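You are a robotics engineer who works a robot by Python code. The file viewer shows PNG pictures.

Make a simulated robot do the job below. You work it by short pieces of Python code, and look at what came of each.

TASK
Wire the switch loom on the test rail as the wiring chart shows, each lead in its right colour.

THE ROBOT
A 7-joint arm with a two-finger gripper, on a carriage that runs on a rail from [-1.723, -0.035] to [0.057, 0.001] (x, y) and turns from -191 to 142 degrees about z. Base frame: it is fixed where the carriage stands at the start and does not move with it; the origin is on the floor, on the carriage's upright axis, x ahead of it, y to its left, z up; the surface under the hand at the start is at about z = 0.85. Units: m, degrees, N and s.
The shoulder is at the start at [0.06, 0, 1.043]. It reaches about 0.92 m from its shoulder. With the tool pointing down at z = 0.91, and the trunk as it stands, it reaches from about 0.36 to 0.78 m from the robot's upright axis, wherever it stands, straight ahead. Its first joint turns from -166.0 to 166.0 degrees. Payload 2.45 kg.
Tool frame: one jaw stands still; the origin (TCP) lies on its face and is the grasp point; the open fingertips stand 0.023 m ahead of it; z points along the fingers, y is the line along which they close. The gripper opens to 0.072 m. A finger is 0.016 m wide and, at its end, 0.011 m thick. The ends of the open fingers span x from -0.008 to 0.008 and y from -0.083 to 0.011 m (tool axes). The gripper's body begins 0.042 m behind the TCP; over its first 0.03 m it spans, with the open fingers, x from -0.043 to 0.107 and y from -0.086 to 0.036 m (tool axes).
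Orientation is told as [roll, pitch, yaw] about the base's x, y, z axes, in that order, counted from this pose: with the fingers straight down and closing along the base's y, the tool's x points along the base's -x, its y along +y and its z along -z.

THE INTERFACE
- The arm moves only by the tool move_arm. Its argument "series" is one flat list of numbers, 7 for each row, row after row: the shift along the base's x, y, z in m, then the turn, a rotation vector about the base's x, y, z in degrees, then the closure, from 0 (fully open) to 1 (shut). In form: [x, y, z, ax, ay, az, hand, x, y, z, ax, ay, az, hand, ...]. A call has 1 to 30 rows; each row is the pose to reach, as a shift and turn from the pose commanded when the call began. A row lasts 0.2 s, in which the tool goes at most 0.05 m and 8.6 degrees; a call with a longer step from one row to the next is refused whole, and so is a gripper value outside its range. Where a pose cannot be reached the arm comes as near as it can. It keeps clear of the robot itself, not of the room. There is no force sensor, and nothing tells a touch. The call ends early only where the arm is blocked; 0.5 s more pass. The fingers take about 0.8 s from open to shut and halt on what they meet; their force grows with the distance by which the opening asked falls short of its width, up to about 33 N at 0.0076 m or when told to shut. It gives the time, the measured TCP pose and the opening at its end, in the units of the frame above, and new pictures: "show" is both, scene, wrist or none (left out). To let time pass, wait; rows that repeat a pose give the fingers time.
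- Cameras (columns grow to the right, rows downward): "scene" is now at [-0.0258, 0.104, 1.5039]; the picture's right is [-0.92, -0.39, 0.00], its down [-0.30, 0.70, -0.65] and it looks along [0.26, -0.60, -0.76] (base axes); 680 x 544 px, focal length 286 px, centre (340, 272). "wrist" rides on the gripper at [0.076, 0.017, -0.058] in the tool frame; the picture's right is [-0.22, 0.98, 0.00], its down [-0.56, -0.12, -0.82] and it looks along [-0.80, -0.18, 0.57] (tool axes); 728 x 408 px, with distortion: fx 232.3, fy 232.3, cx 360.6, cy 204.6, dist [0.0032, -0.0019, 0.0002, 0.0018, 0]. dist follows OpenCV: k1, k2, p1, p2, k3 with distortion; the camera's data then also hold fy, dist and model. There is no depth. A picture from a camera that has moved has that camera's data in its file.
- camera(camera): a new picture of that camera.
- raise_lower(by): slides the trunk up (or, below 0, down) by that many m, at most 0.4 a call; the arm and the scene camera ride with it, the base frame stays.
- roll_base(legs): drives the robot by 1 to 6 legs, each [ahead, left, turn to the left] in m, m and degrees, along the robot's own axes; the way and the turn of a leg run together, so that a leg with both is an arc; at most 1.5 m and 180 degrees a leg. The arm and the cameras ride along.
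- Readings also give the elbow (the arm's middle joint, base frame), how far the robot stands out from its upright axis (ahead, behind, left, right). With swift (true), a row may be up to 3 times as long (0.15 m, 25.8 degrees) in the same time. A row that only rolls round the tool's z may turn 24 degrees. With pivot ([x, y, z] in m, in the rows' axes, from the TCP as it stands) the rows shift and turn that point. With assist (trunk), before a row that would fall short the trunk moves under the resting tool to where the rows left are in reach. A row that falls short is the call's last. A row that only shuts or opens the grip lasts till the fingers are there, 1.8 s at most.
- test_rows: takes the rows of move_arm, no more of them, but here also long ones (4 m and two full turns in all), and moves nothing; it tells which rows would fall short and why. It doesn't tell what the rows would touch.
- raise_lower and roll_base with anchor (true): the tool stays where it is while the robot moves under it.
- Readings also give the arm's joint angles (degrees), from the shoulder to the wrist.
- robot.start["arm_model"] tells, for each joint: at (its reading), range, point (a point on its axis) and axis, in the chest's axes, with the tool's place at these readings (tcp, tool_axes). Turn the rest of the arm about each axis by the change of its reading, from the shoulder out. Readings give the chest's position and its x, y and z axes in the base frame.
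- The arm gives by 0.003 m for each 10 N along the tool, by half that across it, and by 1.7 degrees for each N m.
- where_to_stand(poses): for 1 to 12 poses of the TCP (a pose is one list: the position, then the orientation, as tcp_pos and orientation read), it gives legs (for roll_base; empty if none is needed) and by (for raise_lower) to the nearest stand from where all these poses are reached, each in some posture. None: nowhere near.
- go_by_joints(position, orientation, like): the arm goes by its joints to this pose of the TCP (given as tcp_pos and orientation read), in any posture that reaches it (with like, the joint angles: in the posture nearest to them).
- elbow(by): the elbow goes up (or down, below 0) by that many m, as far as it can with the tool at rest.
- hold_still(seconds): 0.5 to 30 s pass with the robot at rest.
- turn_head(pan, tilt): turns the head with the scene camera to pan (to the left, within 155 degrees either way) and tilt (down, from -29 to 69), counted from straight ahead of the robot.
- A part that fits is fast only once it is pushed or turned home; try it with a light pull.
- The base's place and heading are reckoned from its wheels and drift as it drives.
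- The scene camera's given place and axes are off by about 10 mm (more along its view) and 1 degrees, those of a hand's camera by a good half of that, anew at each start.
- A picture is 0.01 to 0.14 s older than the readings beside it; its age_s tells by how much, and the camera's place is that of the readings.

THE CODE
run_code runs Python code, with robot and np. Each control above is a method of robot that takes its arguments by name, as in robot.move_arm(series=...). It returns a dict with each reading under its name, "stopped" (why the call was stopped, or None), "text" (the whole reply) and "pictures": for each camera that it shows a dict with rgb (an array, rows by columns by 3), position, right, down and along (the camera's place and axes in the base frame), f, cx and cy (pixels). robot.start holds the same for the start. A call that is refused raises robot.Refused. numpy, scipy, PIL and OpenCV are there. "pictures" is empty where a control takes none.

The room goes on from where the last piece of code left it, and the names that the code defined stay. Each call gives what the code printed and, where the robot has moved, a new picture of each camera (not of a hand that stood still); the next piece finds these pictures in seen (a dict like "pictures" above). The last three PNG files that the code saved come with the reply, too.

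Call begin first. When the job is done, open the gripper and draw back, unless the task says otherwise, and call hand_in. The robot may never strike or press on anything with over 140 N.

Request:
begin()

```text
The code runs in /workdir/runs/start0.
t: 0.0
tcp_pos: [-0.25, -0.2691, 1.1982]
orientation: [0.0, 0.1, 0.0]
grip_width: 0.072
joint angles: [21.4, -28.6, -90.9, 100.0, -58.4, 96.9, -136.8]
elbow: [-0.1361, 0.035, 1.4]
trunk travel left (down, up): [-0.526, 0.064]
robot x, y, heading: [0.0027, 0.0002, -0.1]
stands out: [0.269, 1.935, 0.219, 0.355]
chest position: [0.0007, -0.0001, 1.0431]
chest axes: [[1.0, 0.0, 0.0], [0.0, 1.0, 0.0], [0.0, 0.0, 1.0]]
head pan, tilt: [-67.0, 49.2]
at 0 s; pictures: scene, wrist
```

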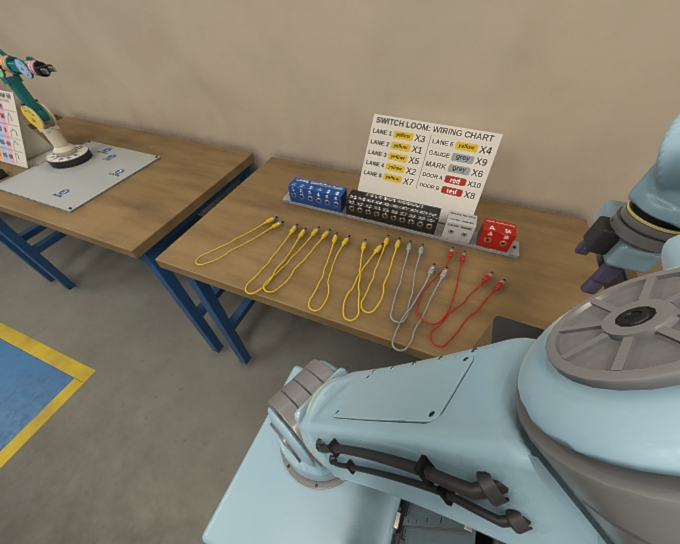

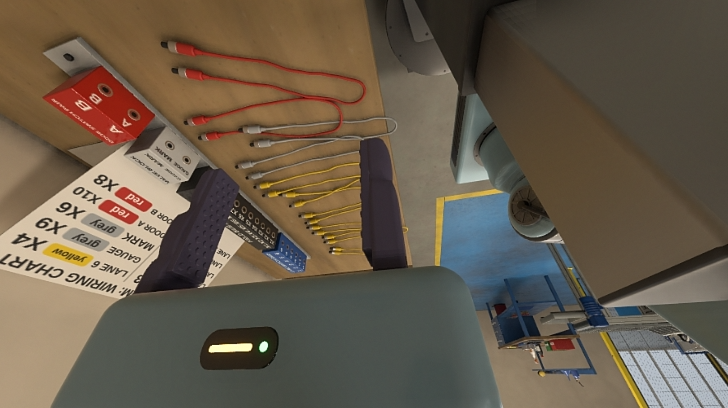

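```python
from PIL import Image
import cv2, json
s=robot.start
print(s.keys())
print(s['text'])
print(s['arm_model'])
for k,p in s['pictures'].items():
    print(k,{a:b for a,b in p.items() if a!='rgb'})
def crop(img,x0,y0,x1,y1,sc,name):
    im=Image.fromarray(img).crop((x0,y0,x1,y1)); im=im.resize((int(im.width*sc),int(im.height*sc)),Image.BICUBIC); im.save(name)
crop(s['pictures']['scene']['rgb'],260,100,540,280,4,'a.png')
crop(s['pictures']['scene']['rgb'],170,170,540,370,3.5,'b.png')
```

```text
dict_keys(['stopped', 'text', 't', 'tcp_pos', 'orientation', 'grip_width', 'joint angles', 'elbow', 'trunk travel left (down, up)', 'robot x, y, heading', 'stands out', 'chest position', 'chest axes', 'head pan, tilt', 'pictures', 'arm_model'])
t: 0.0
tcp_pos: [-0.25, -0.2691, 1.1982]
orientation: [0.0, 0.1, 0.0]
grip_width: 0.072
joint angles: [21.4, -28.6, -90.9, 100.0, -58.4, 96.9, -136.8]
elbow: [-0.1361, 0.035, 1.4]
trunk travel left (down, up): [-0.526, 0.064]
robot x, y, heading: [0.0027, 0.0002, -0.1]
stands out: [0.269, 1.935, 0.219, 0.355]
chest position: [0.0007, -0.0001, 1.0431]
chest axes: [[1.0, 0.0, 0.0], [0.0, 1.0, 0.0], [0.0, 0.0, 1.0]]
head pan, tilt: [-67.0, 49.2]
{'at': [21.44, -28.6, -90.88, 100.04, -58.44, 96.85, -136.78], 'range': [[-164.0, 164.0], [-84.0, 118.0], [-147.0, 147.0], [2.0, 147.0], [-164.0, 164.0], [-164.0, 164.0], [-172.0, 172.0]], 'point': [[0.06, 0.0, -0.1684], [0.06, 0.0, 0.0], [0.0057, 0.0213, 0.1069], [-0.1353, 0.0356, 0.3561], [-0.1852, -0.0617, 0.3725], [-0.2502, -0.2693, 0.3372], [-0.2502, -0.2693, 0.2672]], 'axis': [[0.0, 0.0, -1.0], [0.3656, 0.9308, 0.0], [-0.4456, 0.175, 0.8779], [0.8115, -0.3352, 0.4787], [-0.2946, -0.9421, -0.1603], [0.5928, -0.6312, -0.5001], [-0.0003, -0.0004, -1.0]], 'slides': [False, False, False, False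, False, False, False], 'tcp': [-0.2502, -0.2694, 0.1556], 'tool_axes': [[-1.0, 0.0001, 0.0003], [0.0001, 1.0, -0.0004], [-0.0003, -0.0004, -1.0]]}
scene {'position': array([-0.0258,  0.104 ,  1.5039]), 'right': array([-0.9206, -0.3906,  0.    ]), 'down': array([-0.2958,  0.6972, -0.653 ]), 'along': array([ 0.2551, -0.6012, -0.7573]), 'f': 285.6, 'cx': 340.0, 'cy': 272.0, 'age_s': 0.032}
wrist {'position': array([-0.3265, -0.2538,  1.258 ]), 'right': array([ 2.178e-01,  9.760e-01, -9.000e-04]), 'down': array([ 0.5603, -0.1242,  0.819 ]), 'along': array([ 0.7992, -0.1788, -0.5739]), 'f': 232.3, 'cx': 360.6, 'cy': 204.6, 'fy': 232.3, 'dist': array([ 0.0032, -0.0019,  0.0002,  0.0018,  0.    ]), 'model': 'radial', 'age_s': 0.031}
at 0 s; pictures: a.png, b.png
```

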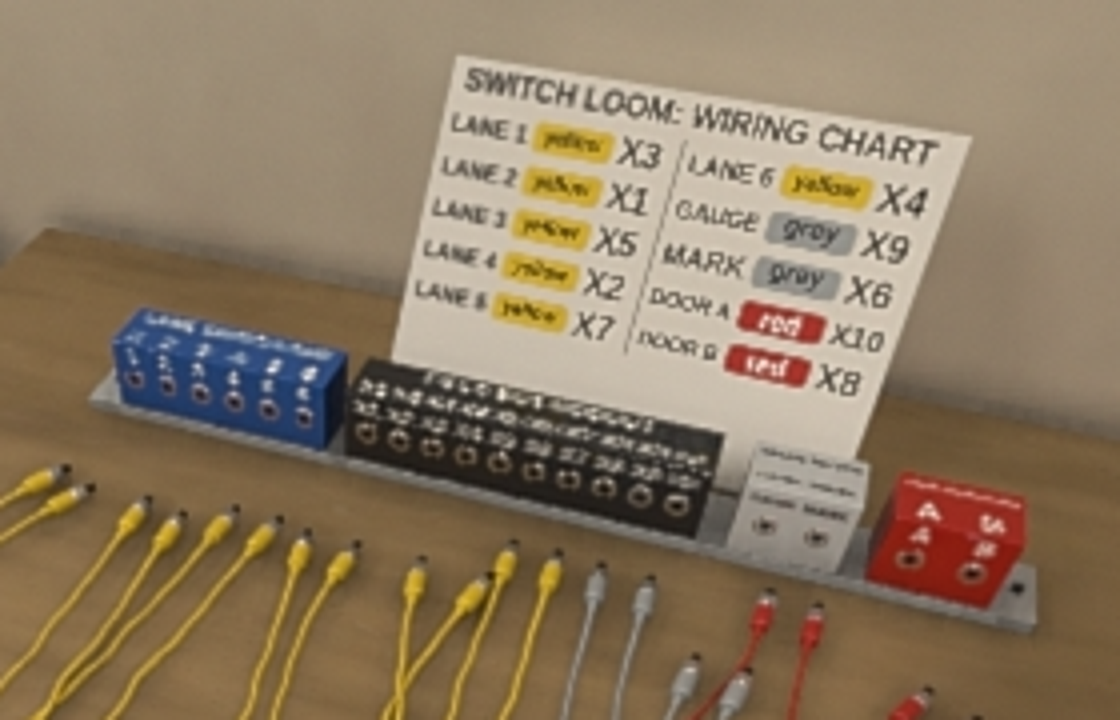

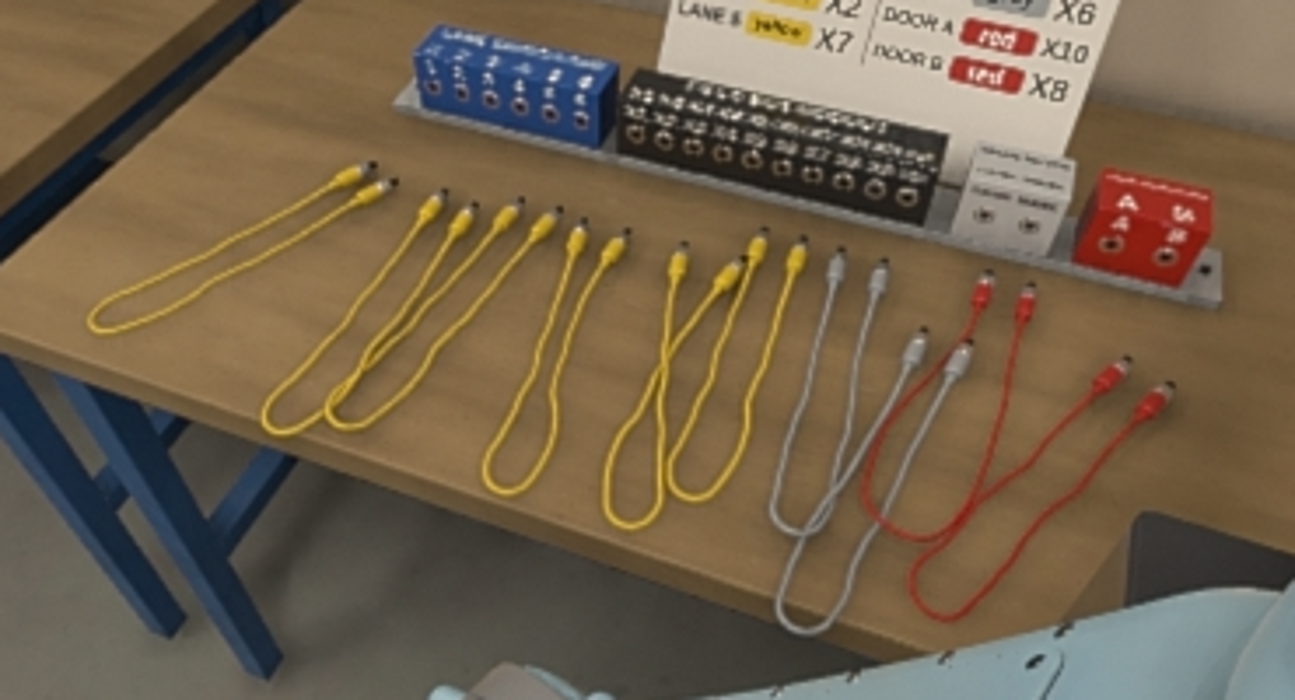

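```python
import time
from scipy.spatial.transform import Rotation as Rot
def ray(p,u,v):
    if 'dist' in p:
        K=np.array([[p['f'],0,p['cx']],[0,p.get('fy',p['f']),p['cy']],[0,0,1]])
        x,y=cv2.undistortPoints(np.array([[[u,v]]],float),K,np.array(p['dist'],float))[0,0]
    else:
        x=(u-p['cx'])/p['f'];y=(v-p['cy'])/p['f']
    d=p['along']+x*p['right']+y*p['down']
    return d/np.linalg.norm(d)
def onz(p,u,v,z):
    d=ray(p,u,v); return p['position']+d*(z-p['position'][2])/d[2]
P=s['pictures']['scene']
for n,(u,v) in dict(y1=(272,219),y2=(278,224),r4=(500,284),railL=(283,200),railR=(519,257),lane1=(294,195),doorB=(503,243),tFL=(156,261),tBL=(271,158),tF=(440,357),chartTL=(374,114)).items():
    print(n,onz(P,u,v,0.85).round(3))
```

```text
y1 [ 0.518 -0.551  0.85 ]
y2 [ 0.484 -0.536  0.85 ]
r4 [-0.253 -0.555  0.85 ]
railL [ 0.541 -0.667  0.85 ]
railR [-0.303 -0.694  0.85 ]
lane1 [ 0.518 -0.713  0.85 ]
doorB [-0.253 -0.743  0.85 ]
tFL [ 0.742 -0.232  0.85 ]
tBL [ 0.758 -0.93   0.85 ]
tF [-0.132 -0.26   0.85 ]
chartTL [ 0.485 -1.602  0.85 ]
at 0 s; pictures: none, as the robot has not moved
```

```python
ims=[]
for pan,tilt in [(-110,45),(-20,50),(-150,45)]:
    r=robot.turn_head(pan=pan,tilt=tilt)
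    Image.fromarray(r['pictures']['scene']['rgb']).save(f'h{pan}.png')
print(r['text'])
r=robot.turn_head(pan=-80,tilt=49)
```

```text
t: 6.1
tcp_pos: [-0.25, -0.2691, 1.1982]
orientation: [0.0, 0.1, 0.0]
grip_width: 0.072
joint angles: [21.4, -28.6, -90.9, 100.0, -58.4, 96.8, -136.8]
elbow: [-0.1361, 0.035, 1.4]
trunk travel left (down, up): [-0.526, 0.064]
robot x, y, heading: [0.0027, 0.0002, -0.1]
stands out: [0.269, 1.935, 0.219, 0.355]
chest position: [0.0007, -0.0001, 1.0431]
chest axes: [[1.0, 0.0, 0.0], [0.0, 1.0, 0.0], [0.0, 0.0, 1.0]]
head pan, tilt: [-149.9, 44.9]
at 8 s; pictures: scene, wrist, h-110.png, h-20.png, h-150.png
```

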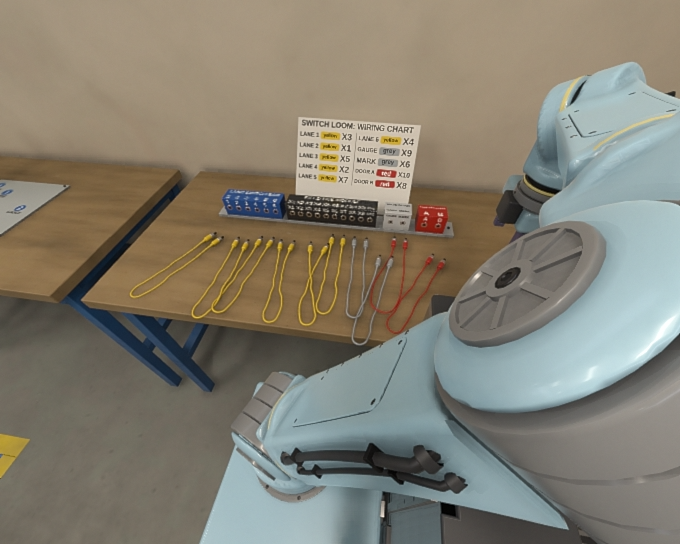

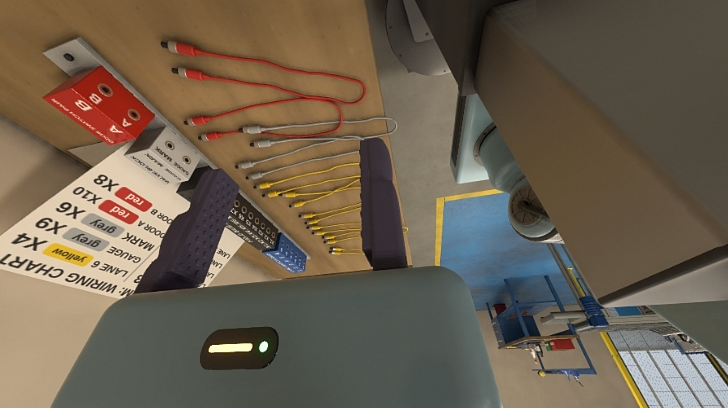

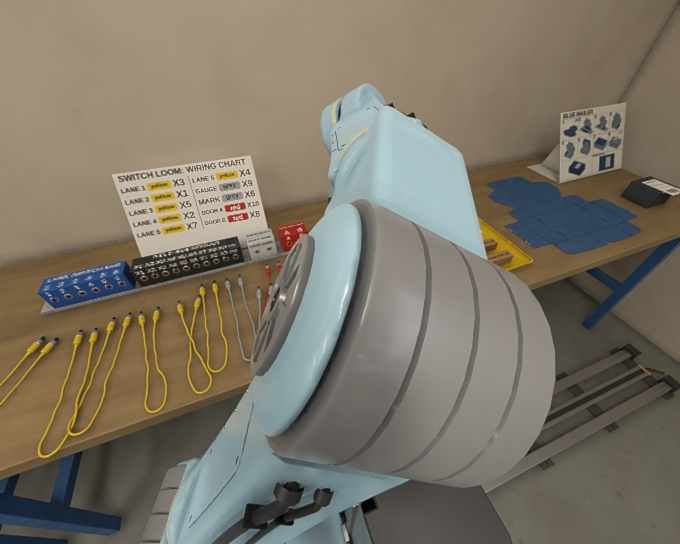

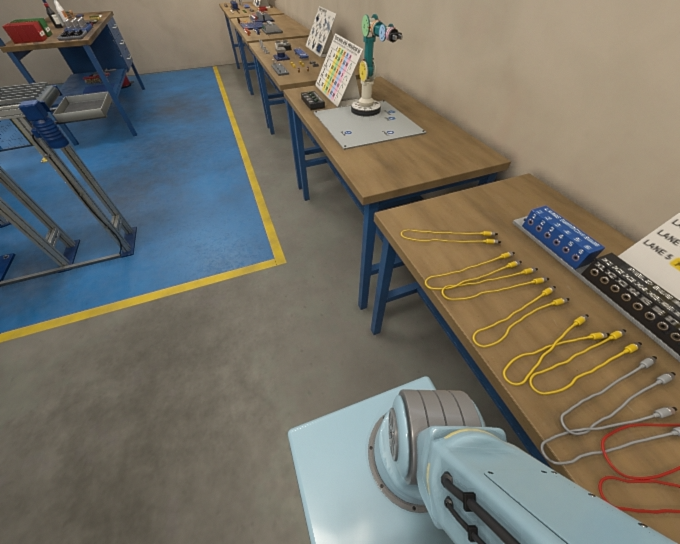

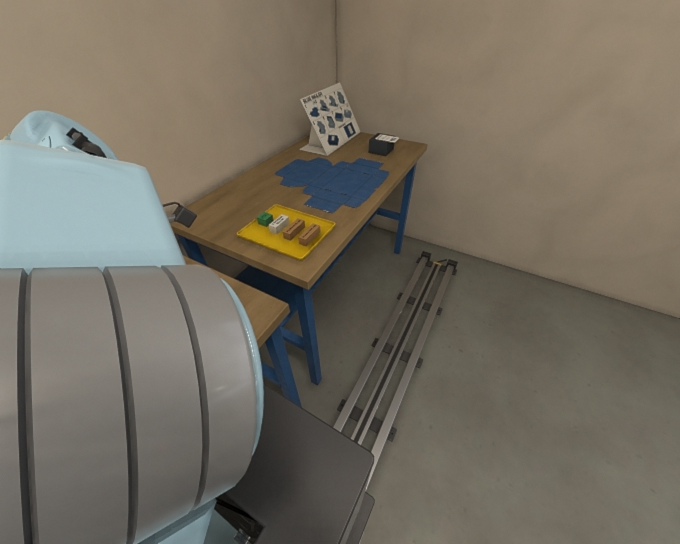

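```python
am=s['arm_model']
q0=np.array(am['at']); PT=np.array(am['point']); AX=np.array(am['axis']); AX/=np.linalg.norm(AX,axis=1)[:,None]
RNG=np.array(am['range'])
def fk(q,chest=np.array([0.0007,-0.0001,1.0431]),allp=False):
    R=np.eye(3);t=np.zeros(3);pts=[]
    for i in range(7):
        pts.append(R@PT[i]+t+chest)
        Ri=Rot.from_rotvec(AX[i]*np.radians(q[i]-q0[i])).as_matrix()
        ti=PT[i]-Ri@PT[i]
        t=R@ti+t;R=R@Ri
    p=R@np.array(am['tcp'])+t+chest
    Rt=R@np.array(am['tool_axes']).T
    return (p,Rt,np.array(pts)) if allp else (p,Rt)
R0=np.diag([-1.,1,-1])
def o2R(o): return Rot.from_euler('xyz',o,degrees=True).as_matrix()@R0
def R2o(R): return Rot.from_matrix(R@R0.T).as_euler('xyz',degrees=True)
from scipy.optimize import least_squares
def ik(p,R,qs,chest=np.array([0.0007,-0.0001,1.0431]),w=1e-4):
    def f(q):
        a,b=fk(q,chest)
        return np.r_[(a-p),0.2*Rot.from_matrix(b@R.T).as_rotvec(),w*np.radians(q-qs)]
    r=least_squares(f,np.clip(qs,RNG[:,0]+.1,RNG[:,1]-.1),bounds=(RNG[:,0],RNG[:,1]))
    return r.x,np.linalg.norm(r.fun[:6])
print(fk(np.zeros(7),allp=True))
for p in [(0.1,-0.45,1.05),(0.1,-0.62,0.9),(-0.25,-0.62,0.9),(0.48,-0.62,0.9),(0.5,-0.53,0.875)]:
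    for q7 in (0,):
        q,e=ik(np.array(p),o2R([0,0,-90]),np.array([90,30,0,80,0,60,q7]))
        print(p,q.round(0),round(e,4))
print(robot.where_to_stand(poses=[[0.48,-0.64,0.9,0,0,-90],[-0.25,-0.64,0.9,0,0,-90]]))
```

```text
(array([ 6.05719259e-02, -2.30236951e-04,  1.95471671e+00]), array([[ 1.00000004e+00, -1.10316749e-04, -8.42173270e-05],
       [ 1.10195449e-04,  1.00000008e+00, -1.54335848e-05],
       [ 8.41790209e-05,  1.53942936e-05,  1.00000012e+00]]), array([[ 6.07000000e-02, -1.00000000e-04,  8.74700000e-01],
       [ 6.07000000e-02, -1.00000000e-04,  1.04310000e+00],
       [ 6.06609882e-02, -1.26036649e-04,  1.16487762e+00],
       [ 9.88750236e-02, -5.21607400e-05,  1.44900050e+00],
       [ 6.05896946e-02, -8.00471954e-05,  1.55273329e+00],
       [ 6.05862214e-02, -1.66050627e-04,  1.77311669e+00],
       [ 6.06148040e-02, -1.73154222e-04,  1.84311669e+00]]))
(0.1, -0.45, 1.05) [ 85.  21.  -0. 109. -16.  59. -11.] 0.0
(0.1, -0.62, 0.9) [ 85.  53.  -2.  77. -14.  59. -13.] 0.0
(-0.25, -0.62, 0.9) [115.  65.  -3.  50. -19.  77. -50.] 0.0
(0.48, -0.62, 0.9) [ 57.  82.  11.  12. -42. 101.   4.] 0.0114
(0.5, -0.53, 0.875) [ 48.  66.  -5.  53. -15.  73.  17.] 0.0
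{'stopped': None, 'text': 'legs: None\nby: None', 'legs': None, 'by': None, 'pictures': {}}
at 8 s; pictures: scene, wrist
```

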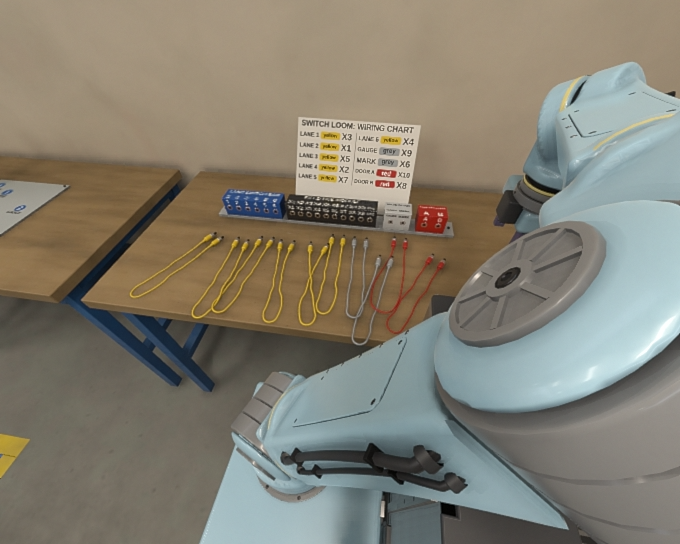

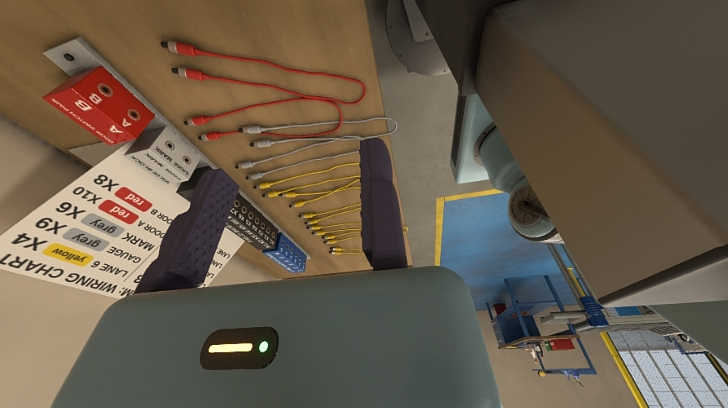

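```python
qt,e=ik(np.array([0.1,-0.42,1.15]),o2R([0,0,-90]),np.array([85,15,0,100,0,60,0]));print(qt.round(1),e)
for a in np.linspace(0,1,6): print(fk(q0+(qt-q0)*a)[0].round(3))
r=robot.go_by_joints(position=[0.1,-0.42,1.15],orientation=[0,0,-90],like=[float(x) for x in qt])
print(r['text'])
```

```text
[ 84.3  10.6  -0.3 104.6 -21.4  76.4 -16.2] 4.241526573146078e-08
[-0.249 -0.269  1.199]
[-0.179 -0.291  1.259]
[-0.099 -0.323  1.28 ]
[-0.022 -0.361  1.262]
[ 0.045 -0.397  1.213]
[ 0.1  -0.42  1.15]
t: 11.9
tcp_pos: [0.0994, -0.419, 1.1494]
orientation: [0.0, 0.0, -90.0]
grip_width: 0.072
joint angles: [79.0, 10.7, -6.5, 104.7, -20.1, 76.3, -17.4]
elbow: [0.0787, -0.1103, 1.4366]
trunk travel left (down, up): [-0.526, 0.064]
robot x, y, heading: [0.0027, 0.0002, -0.1]
stands out: [0.269, 1.935, 0.219, 0.475]
chest position: [0.0007, -0.0001, 1.0433]
chest axes: [[1.0, 0.0, 0.0], [0.0, 1.0, 0.0], [0.0, 0.0, 1.0]]
head pan, tilt: [-80.0, 48.9]
at 12 s; pictures: scene, wrist
```

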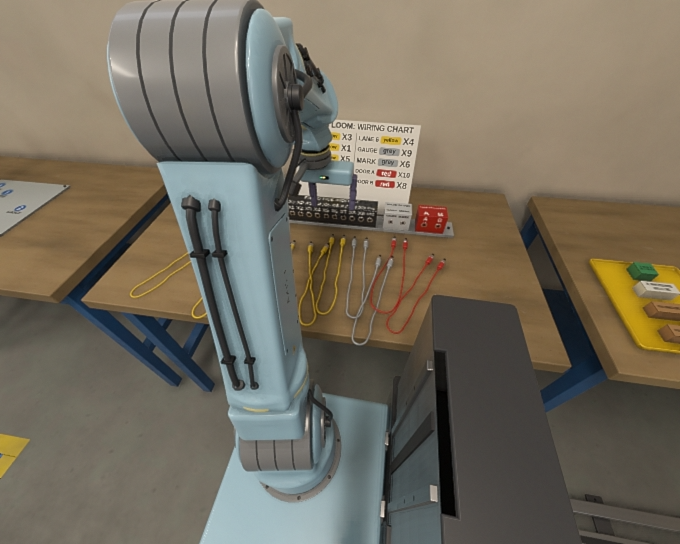

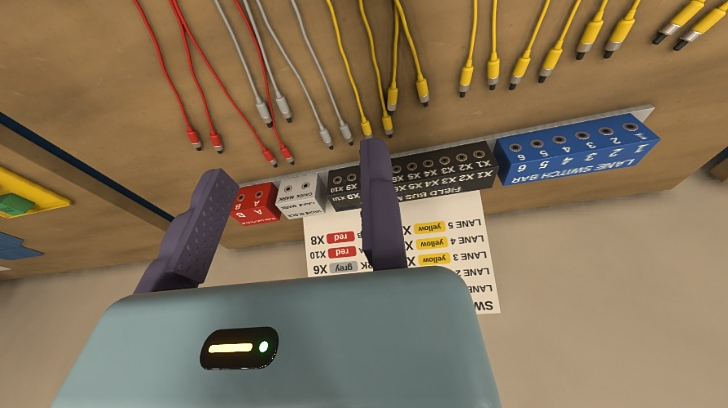

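```python
import pickle
CMD={'p':np.array([0.1,-0.42,1.15]),'R':o2R([0,0,-90]),'g':0.0}
LAST={'r':r}
def G(w): return float(np.clip(1-w/0.072,0,1))
def rows_to(wps,step=0.04,astep=7):
    # wps: list of (p,R,g[,step])
    p0,R0_=CMD['p'],CMD['R']; pc,Rc=p0,R0_; rows=[]
    for w in wps:
        p,R,g=w[:3]; st=w[3] if len(w)>3 else step
        p=np.array(p,float)
        rv=Rot.from_matrix(R@Rc.T).as_rotvec()
        n=max(1,int(np.ceil(np.linalg.norm(p-pc)/st-1e-9)),int(np.ceil(np.degrees(np.linalg.norm(rv))/astep)))
        for k in range(1,n+1):
            pk=pc+(p-pc)*k/n; Rk=Rot.from_rotvec(rv*k/n).as_matrix()@Rc
            rows.append((pk,Rk,g))
        pc,Rc=p,R
    return rows
def flat(rows):
    ser=[]
    for pk,Rk,g in rows:
        ser+=list(pk-CMD['p'])+list(np.degrees(Rot.from_matrix(Rk@CMD['R'].T).as_rotvec()))+[g]
    return [float(x) for x in ser]
def run(wps,step=0.04,show=None,astep=7,verbose=True):
    rows=rows_to(wps,step,astep)
    while rows:
        ch,rows=rows[:30],rows[30:]
        kw={'show':show} if (show and not rows) else {}
        r=robot.move_arm(series=flat(ch),**kw); LAST['r']=r
        if r['stopped']:
            print('STOPPED',r['text'])
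            CMD['p']=np.array(r['tcp_pos']);CMD['R']=o2R(r['orientation']);CMD['g']=ch[-1][2]
            return r
        CMD['p'],CMD['R'],CMD['g']=ch[-1]
    if verbose: print('tcp',r['tcp_pos'],'err mm',((np.array(r['tcp_pos'])-CMD['p'])*1e3).round(1),r['orientation'],'w',r['grip_width'],'q',r['joint angles'])
    return r
def go(p=None,o=None,g=None,step=0.04,show=None,verbose=True):
    p=CMD['p'] if p is None else np.array(p,float)
    R=CMD['R'] if o is None else (o if np.shape(o)==(3,3) else o2R(o))
    g=CMD['g'] if g is None else g
    return run([(p,R,g)],step,show,verbose=verbose)
SH=[]
def snap(name=None,sc=2,cam='wrist'):
    r=robot.camera(camera=cam); p=dict(r['pictures'][cam])
    rr=r if 'tcp_pos' in r else LAST['r']
    p['tcp']=np.array(rr['tcp_pos']);p['R']=o2R(rr['orientation']);p['w']=rr['grip_width'];p['cmd']=dict(CMD);p['cam']=cam
    SH.append(p)
    if name:
        im=Image.fromarray(p['rgb'])
        if cam=='wrist': im=im.rotate(180)
        im.resize((int(im.width*sc),int(im.height*sc)),Image.BICUBIC).save(name)
    return p
go([0.12,-0.52,1.02],[0,0,-90]); p=snap('a.png'); print(robot.camera(camera='wrist').keys())
go([0.33,-0.52,1.02]); p=snap('b.png')
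go([-0.1,-0.52,1.02]); p=snap('c.png')
```

```text
tcp [0.1235, -0.5207, 1.0206] err mm [ 3.5 -0.7  0.6] [0.0, 0.0, -89.9] w 0.072 q [80.7, 31.5, -3.3, 96.3, -14.4, 61.2, -11.4]
dict_keys(['stopped', 'text', 'taken', 'pictures'])
tcp [0.3328, -0.5179, 1.0203] err mm [2.8 2.1 0.3] [-0.1, -0.1, -90.0] w 0.072 q [60.8, 39.4, -2.3, 81.2, -17.7, 69.8, 7.4]
tcp [-0.1049, -0.5184, 1.022] err mm [-4.9  1.6  2. ] [0.1, 0.0, -89.9] w 0.072 q [104.7, 33.9, -4.3, 91.7, -14.3, 64.0, -37.5]
at 18 s; pictures: scene, wrist, a.png, b.png, c.png
```

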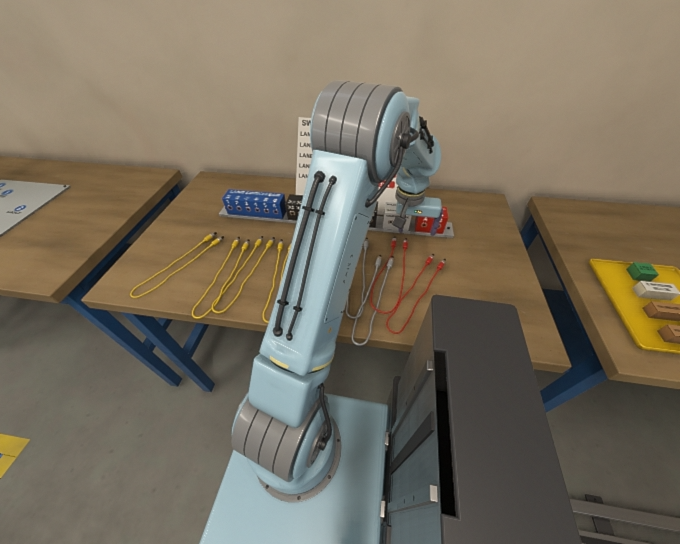

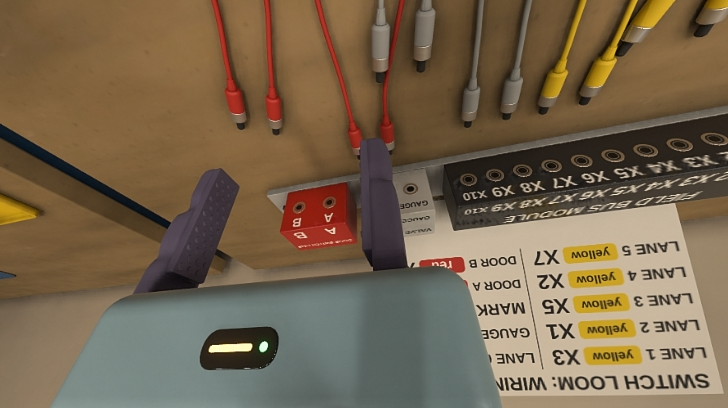

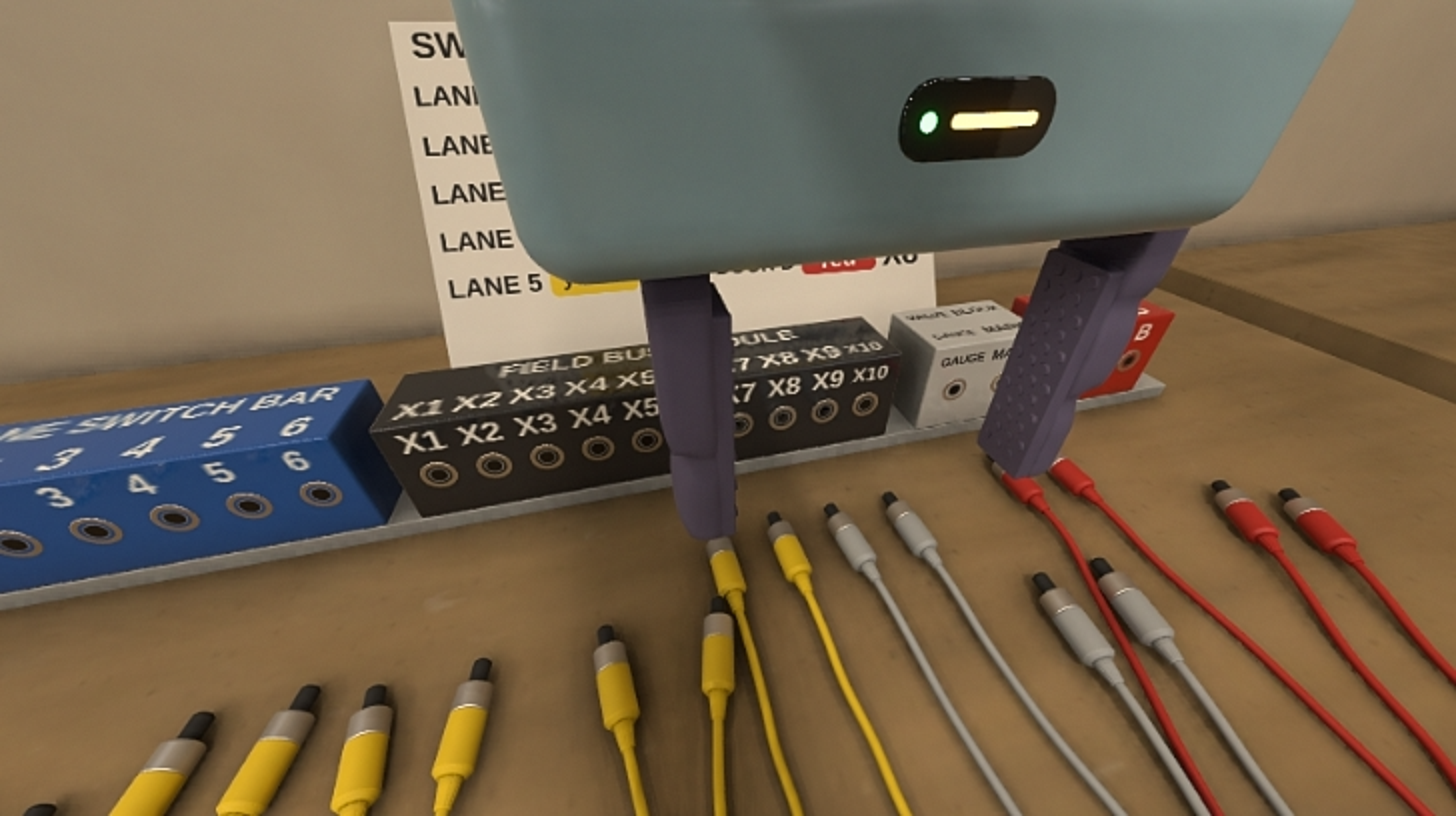

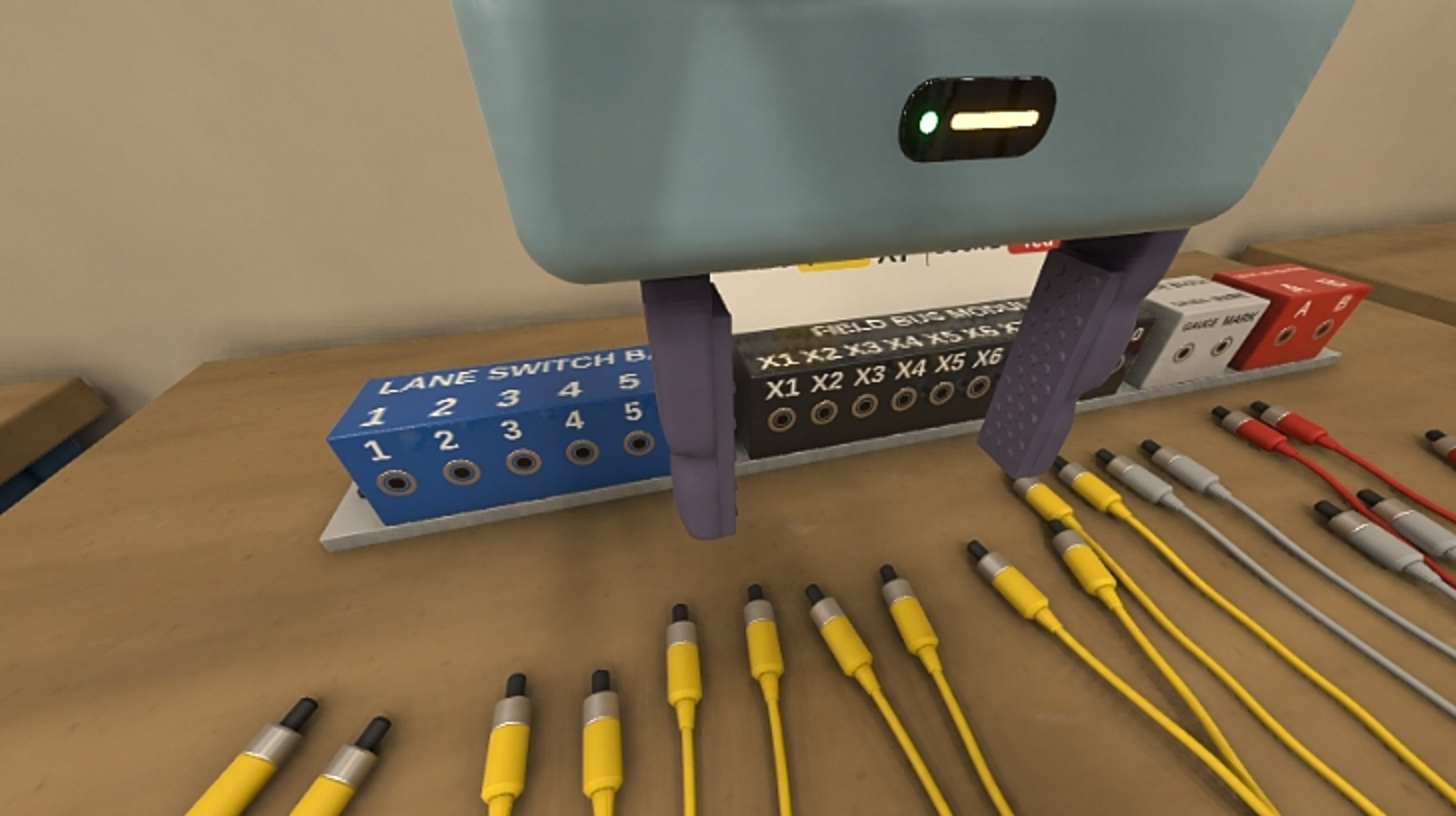

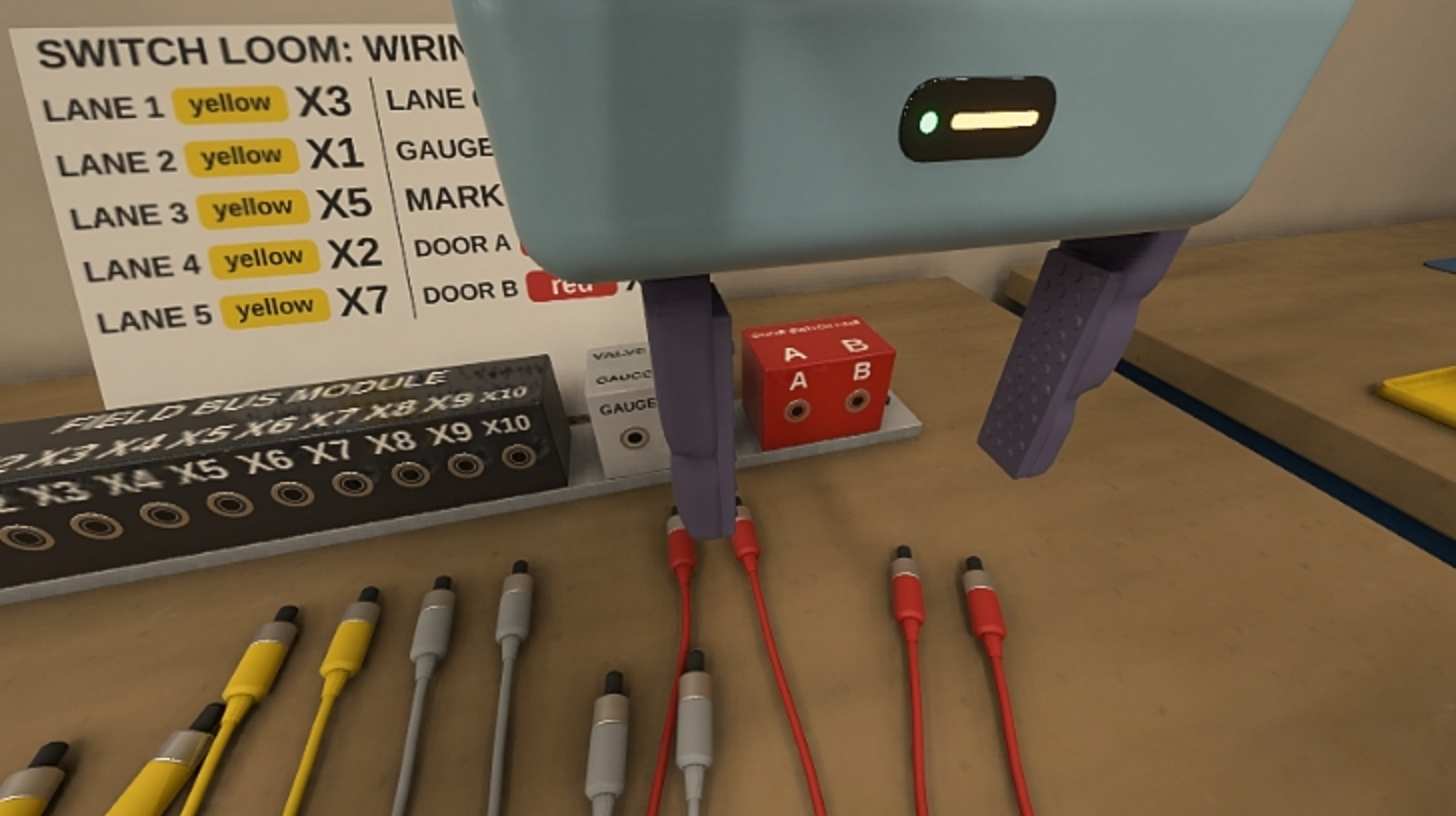

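```python
for p in SH: print(p['position'],p['tcp'],(p['R'].T@(p['position']-p['tcp'])).round(4),p['age_s'])
print(robot.camera(camera='wrist')['text'])
for i in range(3):
    r=robot.hold_still(seconds=0.5); print(r['t'],r['tcp_pos'],r['orientation'],r['joint angles'])
for i in range(2): go()
```

```text
[ 0.139  -0.4454  1.0783] [ 0.1235 -0.5207  1.0206] [ 0.0753  0.0156 -0.0577] 0.046
[ 0.3485 -0.4423  1.0778] [ 0.3328 -0.5179  1.0203] [ 0.0755  0.0156 -0.0577] 0.041
[-0.0888 -0.443   1.08  ] [-0.1049 -0.5184  1.022 ] [ 0.0754  0.0163 -0.058 ] 0.032
taken
18.3 [-0.1048, -0.5184, 1.0221] [0.0, 0.0, -89.9] [104.6, 33.8, -4.4, 91.7, -14.3, 63.9, -37.3]
18.8 [-0.1047, -0.5184, 1.0221] [0.0, -0.1, -90.0] [104.6, 33.8, -4.4, 91.7, -14.3, 63.9, -37.3]
19.3 [-0.1047, -0.5184, 1.0221] [0.0, -0.1, -90.0] [104.6, 33.8, -4.4, 91.7, -14.3, 63.9, -37.3]
tcp [-0.1047, -0.5184, 1.0221] err mm [-4.7  1.6  2.1] [0.0, -0.1, -89.9] w 0.072 q [104.6, 33.8, -4.4, 91.7, -14.3, 63.9, -37.3]
tcp [-0.1047, -0.5184, 1.0221] err mm [-4.7  1.6  2.1] [0.0, -0.1, -90.0] w 0.072 q [104.6, 33.8, -4.4, 91.7, -14.3, 63.9, -37.3]
at 20 s; pictures: scene, wrist
```

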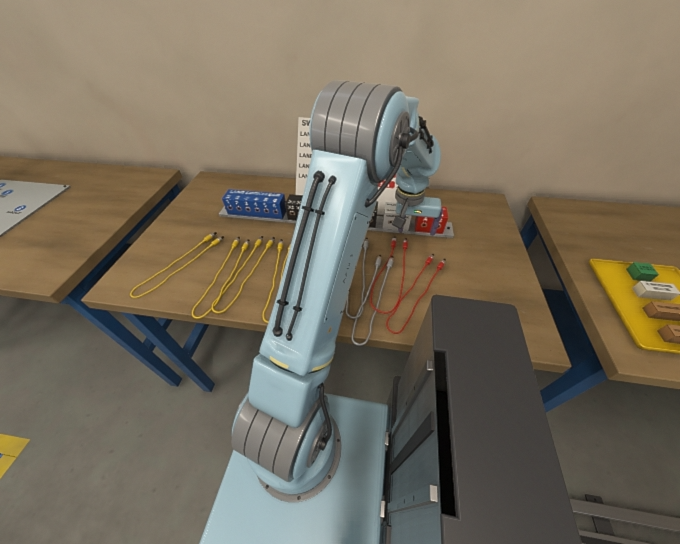

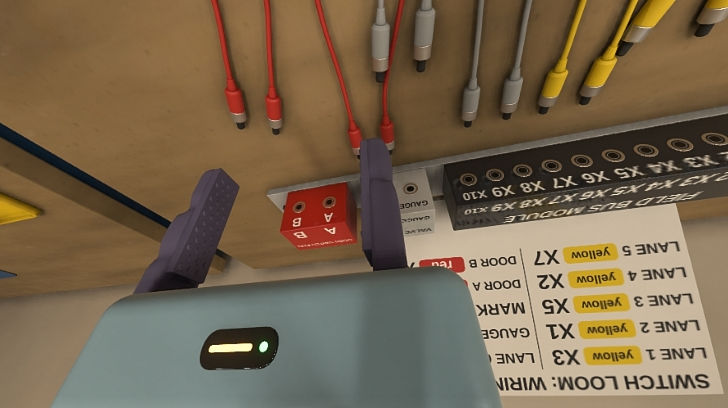

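```python
b=CMD['p'].copy()
for d,st in [((0.02,0,0),0.004),((0,0,0),0.004),((0.002,0,0),0.004),((0.004,0,0),0.004),((0.006,0,0),0.004),((0.004,0,0),0.004),((0.002,0,0),0.004),((0,0,0),0.004),((0,0,0.02),0.004),((0,0,0),0.004),((0,0.02,0),0.004),((0,0,0),0.004),((0.1,0,0),0.01),((0,0,0),0.01),((0.1,0,0),0.04),((0,0,0),0.04)]:
    print(d,st,end=' ');go(b+d,step=st)
```

```text
(0.02, 0, 0) 0.004 tcp [-0.0798, -0.5193, 1.0203] err mm [0.2 0.7 0.3] [0.0, -0.1, -89.9] w 0.072 q [102.2, 33.2, -4.4, 93.0, -14.0, 62.9, -34.8]
(0, 0, 0) 0.004 tcp [-0.0992, -0.5202, 1.0187] err mm [ 0.8 -0.2 -1.3] [0.0, 0.0, -90.0] w 0.072 q [104.0, 34.0, -4.6, 91.8, -14.0, 63.5, -37.0]
(0.002, 0, 0) 0.004 tcp [-0.0985, -0.5189, 1.0197] err mm [-0.5  1.1 -0.3] [0.0, -0.1, -89.9] w 0.072 q [103.8, 33.8, -4.6, 92.0, -14.0, 63.5, -36.8]
(0.004, 0, 0) 0.004 tcp [-0.0954, -0.5192, 1.018] err mm [ 0.6  0.8 -2. ] [0.0, -0.1, -89.9] w 0.072 q [103.6, 33.9, -4.6, 92.1, -14.0, 63.4, -36.5]
(0.006, 0, 0) 0.004 tcp [-0.0944, -0.5202, 1.0177] err mm [-0.4 -0.2 -2.3] [0.0, -0.1, -90.0] w 0.072 q [103.4, 33.8, -4.6, 92.3, -13.9, 63.2, -36.2]
(0.004, 0, 0) 0.004 tcp [-0.0962, -0.5203, 1.0199] err mm [-0.2 -0.3 -0.1] [0.0, -0.1, -89.9] w 0.072 q [103.5, 33.7, -4.7, 92.1, -14.0, 63.5, -36.6]
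(0.002, 0, 0) 0.004 tcp [-0.0989, -0.5176, 1.0205] err mm [-0.9  2.4  0.5] [0.0, -0.1, -90.0] w 0.072 q [103.7, 33.7, -4.7, 92.2, -14.0, 63.5, -36.8]
(0, 0, 0) 0.004 tcp [-0.0997, -0.5197, 1.02] err mm [0.3 0.3 0. ] [0.0, 0.0, -90.0] w 0.072 q [104.0, 33.9, -4.7, 91.9, -14.0, 63.7, -37.1]
(0, 0, 0.02) 0.004 tcp [-0.0991, -0.5194, 1.0393] err mm [ 0.9  0.6 -0.7] [0.0, -0.1, -90.0] w 0.072 q [103.7, 32.5, -5.0, 90.6, -15.1, 66.9, -38.0]
(0, 0, 0) 0.004 tcp [-0.0996, -0.5216, 1.0214] err mm [ 0.4 -1.6  1.4] [0.0, 0.0, -90.0] w 0.072 q [103.7, 33.9, -5.0, 91.6, -13.9, 64.0, -37.2]
(0, 0.02, 0) 0.004 tcp [-0.0992, -0.5008, 1.019] err mm [ 0.8 -0.8 -1. ] [-0.1, -0.1, -89.9] w 0.072 q [105.4, 31.7, -3.2, 95.9, -14.4, 61.2, -35.9]
(0, 0, 0) 0.004 tcp [-0.0995, -0.5193, 1.0207] err mm [0.5 0.7 0.7] [0.0, 0.0, -90.0] w 0.072 q [104.9, 33.8, -3.3, 91.8, -15.0, 63.7, -36.3]
(0.1, 0, 0) 0.01 tcp [-0.0006, -0.5198, 1.0209] err mm [-0.6  0.2  0.9] [-0.1, 0.0, -90.0] w 0.072 q [94.1, 31.3, -3.5, 96.3, -14.2, 61.3, -25.1]
(0, 0, 0) 0.01 tcp [-0.1007, -0.5201, 1.0197] err mm [-0.7 -0.1 -0.3] [0.0, 0.0, -90.0] w 0.072 q [104.0, 33.9, -4.8, 91.9, -14.0, 63.7, -37.1]
(0.1, 0, 0) 0.04 tcp [-0.0021, -0.5203, 1.0182] err mm [-2.1 -0.3 -1.8] [-0.1, -0.1, -90.0] w 0.072 q [94.6, 31.5, -3.2, 96.2, -14.5, 61.1, -25.0]
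(0, 0, 0) 0.04 tcp [-0.0997, -0.5208, 1.0195] err mm [ 0.3 -0.8 -0.5] [0.1, 0.0, -89.9] w 0.072 q [104.1, 34.1, -4.3, 91.4, -14.3, 64.0, -37.0]
at 38 s; pictures: scene, wrist
```

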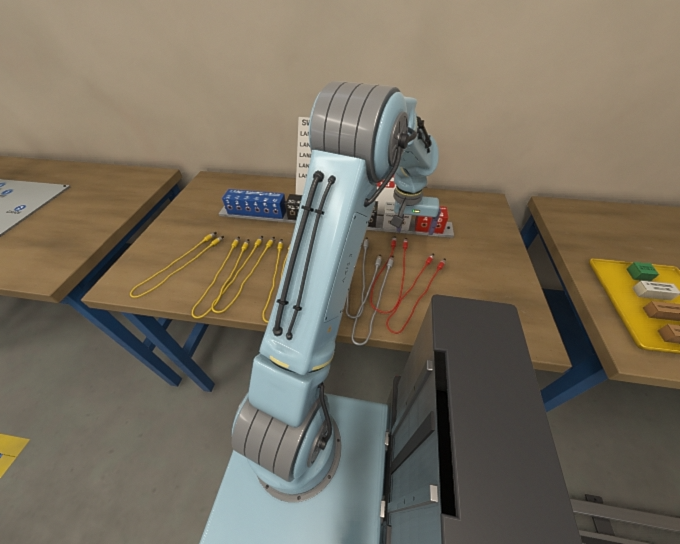

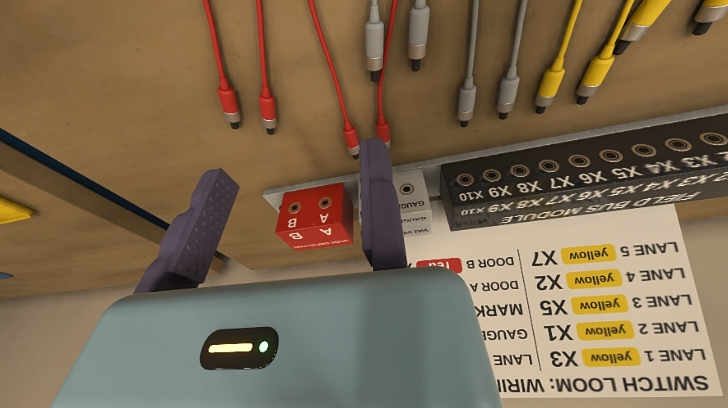

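```python
def un(u,v,sc=2): # from the rotated, scaled display to raw pixel
    return 727-((u+0.5)/sc-0.5), 407-((v+0.5)/sc-0.5)
def tri(obs):
    A=np.zeros((3,3));b=np.zeros(3)
    for p,(u,v) in obs:
        d=ray(p,u,v);M=np.eye(3)-np.outer(d,d);A+=M;b+=M@p['position']
    X=np.linalg.solve(A,b)
    return X,[np.linalg.norm(np.cross(ray(p,*uv),X-p['position'])) for p,uv in obs]
a,b,c=SH[:3]
O={'L3':[(a,17,544),(b,523,462)],'L4':[(a,96,531),(b,582,452)],'L5':[(a,174,518),(b,639,442)],
'X1':[(a,438,474),(b,782,419)],'X3':[(a,547,456),(b,864,405),(c,28,538)],'X4':[(a,598,448),(b,904,399),(c,97,526)],'X8':[(a,783,417),(c,410,475)],'X10':[(a,866,404),(c,519,456)],'GA':[(a,954,389),(b,1184,353),(c,635,438)],'A':[(b,1287,335),(c,797,411)],'B':[(a,1129,359),(b,1324,329),(c,857,400)],
'tipG1':[(a,830,507),(b,1102,454),(c,444,580)],'tipY6':[(a,606,629),(b,974,545),(c,58,748)],'tipR3':[(a,1218,484),(b,1432,434),(c,904,549)],
'modTR':[(a,899,351),(c,559,398)],'modTL':[(a,371,432),(b,744,376)],'modBackR':[(a,862,317),(c,548,354)],'railFR':[(a,1165,386),(b,1341,354),(c,921,424)]}
for k,v in O.items():
    X,e=tri([(p,un(u,w)) for p,u,w in v]);print(k,X.round(4),(np.array(e)*1e3).round(1))
```

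```text
L3 [ 0.4152 -0.6422  0.9135] [1.9 1.9]
L4 [ 0.3853 -0.6419  0.915 ] [1.9 1.9]
L5 [ 0.3554 -0.642   0.9163] [2. 2.]
X1 [ 0.2627 -0.6758  0.8928] [1.5 1.5]
X3 [ 0.2063 -0.6637  0.9022] [6.9 5.3 5.9]
X4 [ 0.1778 -0.6632  0.9036] [6.9 5.3 5.5]
X8 [ 0.053  -0.6803  0.8928] [2.1 2.1]
X10 [-0.0072 -0.6817  0.8941] [1.6 1.6]
GA [-0.0764 -0.6827  0.8971] [1.4 2.6 3.4]
A [-0.1842 -0.6825  0.901 ] [3.2 3.2]
B [-0.2281 -0.6849  0.9018] [1.5 2.2 3.3]
tipG1 [ 0.0342 -0.6306  0.8567] [1.4 1.8 2.5]
tipY6 [ 0.1723 -0.5819  0.853 ] [1.6 2.3 3. ]
tipR3 [-0.219  -0.5896  0.8626] [1.4 1.6 2.3]
modTR [-0.0349 -0.6983  0.9225] [2.4 2.4]
modTL [ 0.2873 -0.6823  0.9241] [2.6 2.6]
modBackR [-0.026  -0.7416  0.9304] [1.8 1.8]
railFR [-0.2865 -0.6871  0.8689] [0.9 2.6 2.8]
at 38 s; pictures: none, as the robot has not moved
```

```python
go([0.06,-0.48,1.05],step=0.03)
r=robot.roll_base(legs=[[0.05,0,0]]); print(r['text']); LAST['r']=r
CH=np.array(r['chest position'])
def Rt(tilt=0,yaw=0,roll=0):
    # tool down, camera toward robot; tilt>0: fingers lean toward the rail; roll about the plug axis; yaw about z
    return Rot.from_euler('z',yaw,degrees=True).as_matrix()@Rot.from_euler('y',roll,degrees=True).as_matrix()@Rot.from_euler('x',-tilt,degrees=True).as_matrix()@o2R([0,0,-90])
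print(Rt(15).round(2))
for tilt in (0,10,15,20):
    for p in [(0.49,-0.665,0.91),(0.42,-0.665,0.91),(-0.23,-0.665,0.91),(0.52,-0.52,0.875)]:
        q,e=ik(np.array(p),Rt(tilt),np.array([90,30,0,80,0,60,0]),CH)
        print(tilt,p,q.round(0),round(e,4))
```

```text
tcp [0.0598, -0.4789, 1.0491] err mm [-0.2  1.1 -0.9] [-0.1, -0.1, -90.0] w 0.072 q [87.9, 23.8, -2.8, 103.8, -15.2, 61.1, -17.6]
t: 40.5
tcp_pos: [0.1095, -0.4792, 1.0487]
orientation: [0.0, 0.0, -90.0]
grip_width: 0.072
joint angles: [88.0, 23.9, -2.7, 103.8, -15.1, 61.2, -17.8]
elbow: [0.1102, -0.1992, 1.3987]
trunk travel left (down, up): [-0.526, 0.064]
robot x, y, heading: [0.0496, -0.0025, 0.0]
stands out: [0.22, 1.984, 0.219, 0.535]
chest position: [0.0488, 0.0009, 1.042]
chest axes: [[1.0, 0.0, 0.0], [0.0, 1.0, 0.0001], [0.0, -0.0001, 1.0]]
head pan, tilt: [-80.0, 48.9]
[[-0.    1.    0.  ]
 [ 0.97  0.   -0.26]
 [-0.26 -0.   -0.97]]
0 (0.49, -0.665, 0.91) [ 61.  81.  12.  12. -42.  99.   1.] 0.0258
0 (0.42, -0.665, 0.91) [ 65.  81.   1.  12. -34. 105.  -8.] 0.002
0 (-0.23, -0.665, 0.91) [117.  81.   4.  12. -36. 103. -58.] 0.0109
0 (0.52, -0.52, 0.875) [ 50.  61.  -5.  63. -13.  66.  18.] 0.0
10 (0.49, -0.665, 0.91) [ 60.  81.   9.  12. -42.  92.   5.] 0.0056
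10 (0.42, -0.665, 0.91) [ 61.  67.  -8.  43. -16.  72.   5.] 0.0
10 (-0.23, -0.665, 0.91) [118.  71.  -2.  34. -15.  78. -53.] 0.0
10 (0.52, -0.52, 0.875) [ 45.  58.  -9.  71. -11.  51.  26.] 0.0
15 (0.49, -0.665, 0.91) [ 56.  75. -12.  27. -18.  78.   9.] 0.0
15 (0.42, -0.665, 0.91) [ 60.  64.  -9.  50. -15.  61.  10.] 0.0
15 (-0.23, -0.665, 0.91) [119.  67.   2.  44. -11.  66. -50.] 0.0
15 (0.52, -0.52, 0.875) [ 42.  57. -13.  75. -10.  43.  30.] 0.0
20 (0.49, -0.665, 0.91) [ 54.  70. -12.  38. -17.  64.  15.] 0.0
20 (0.42, -0.665, 0.91) [ 58.  62. -11.  56. -13.  51.  15.] 0.0
20 (-0.23, -0.665, 0.91) [121.  64.   6.  51.  -8.  56. -48.] 0.0
20 (0.52, -0.52, 0.875) [ 38.  57. -18.  78.  -8.  37.  33.] 0.0
at 40 s; pictures: scene, wrist
```

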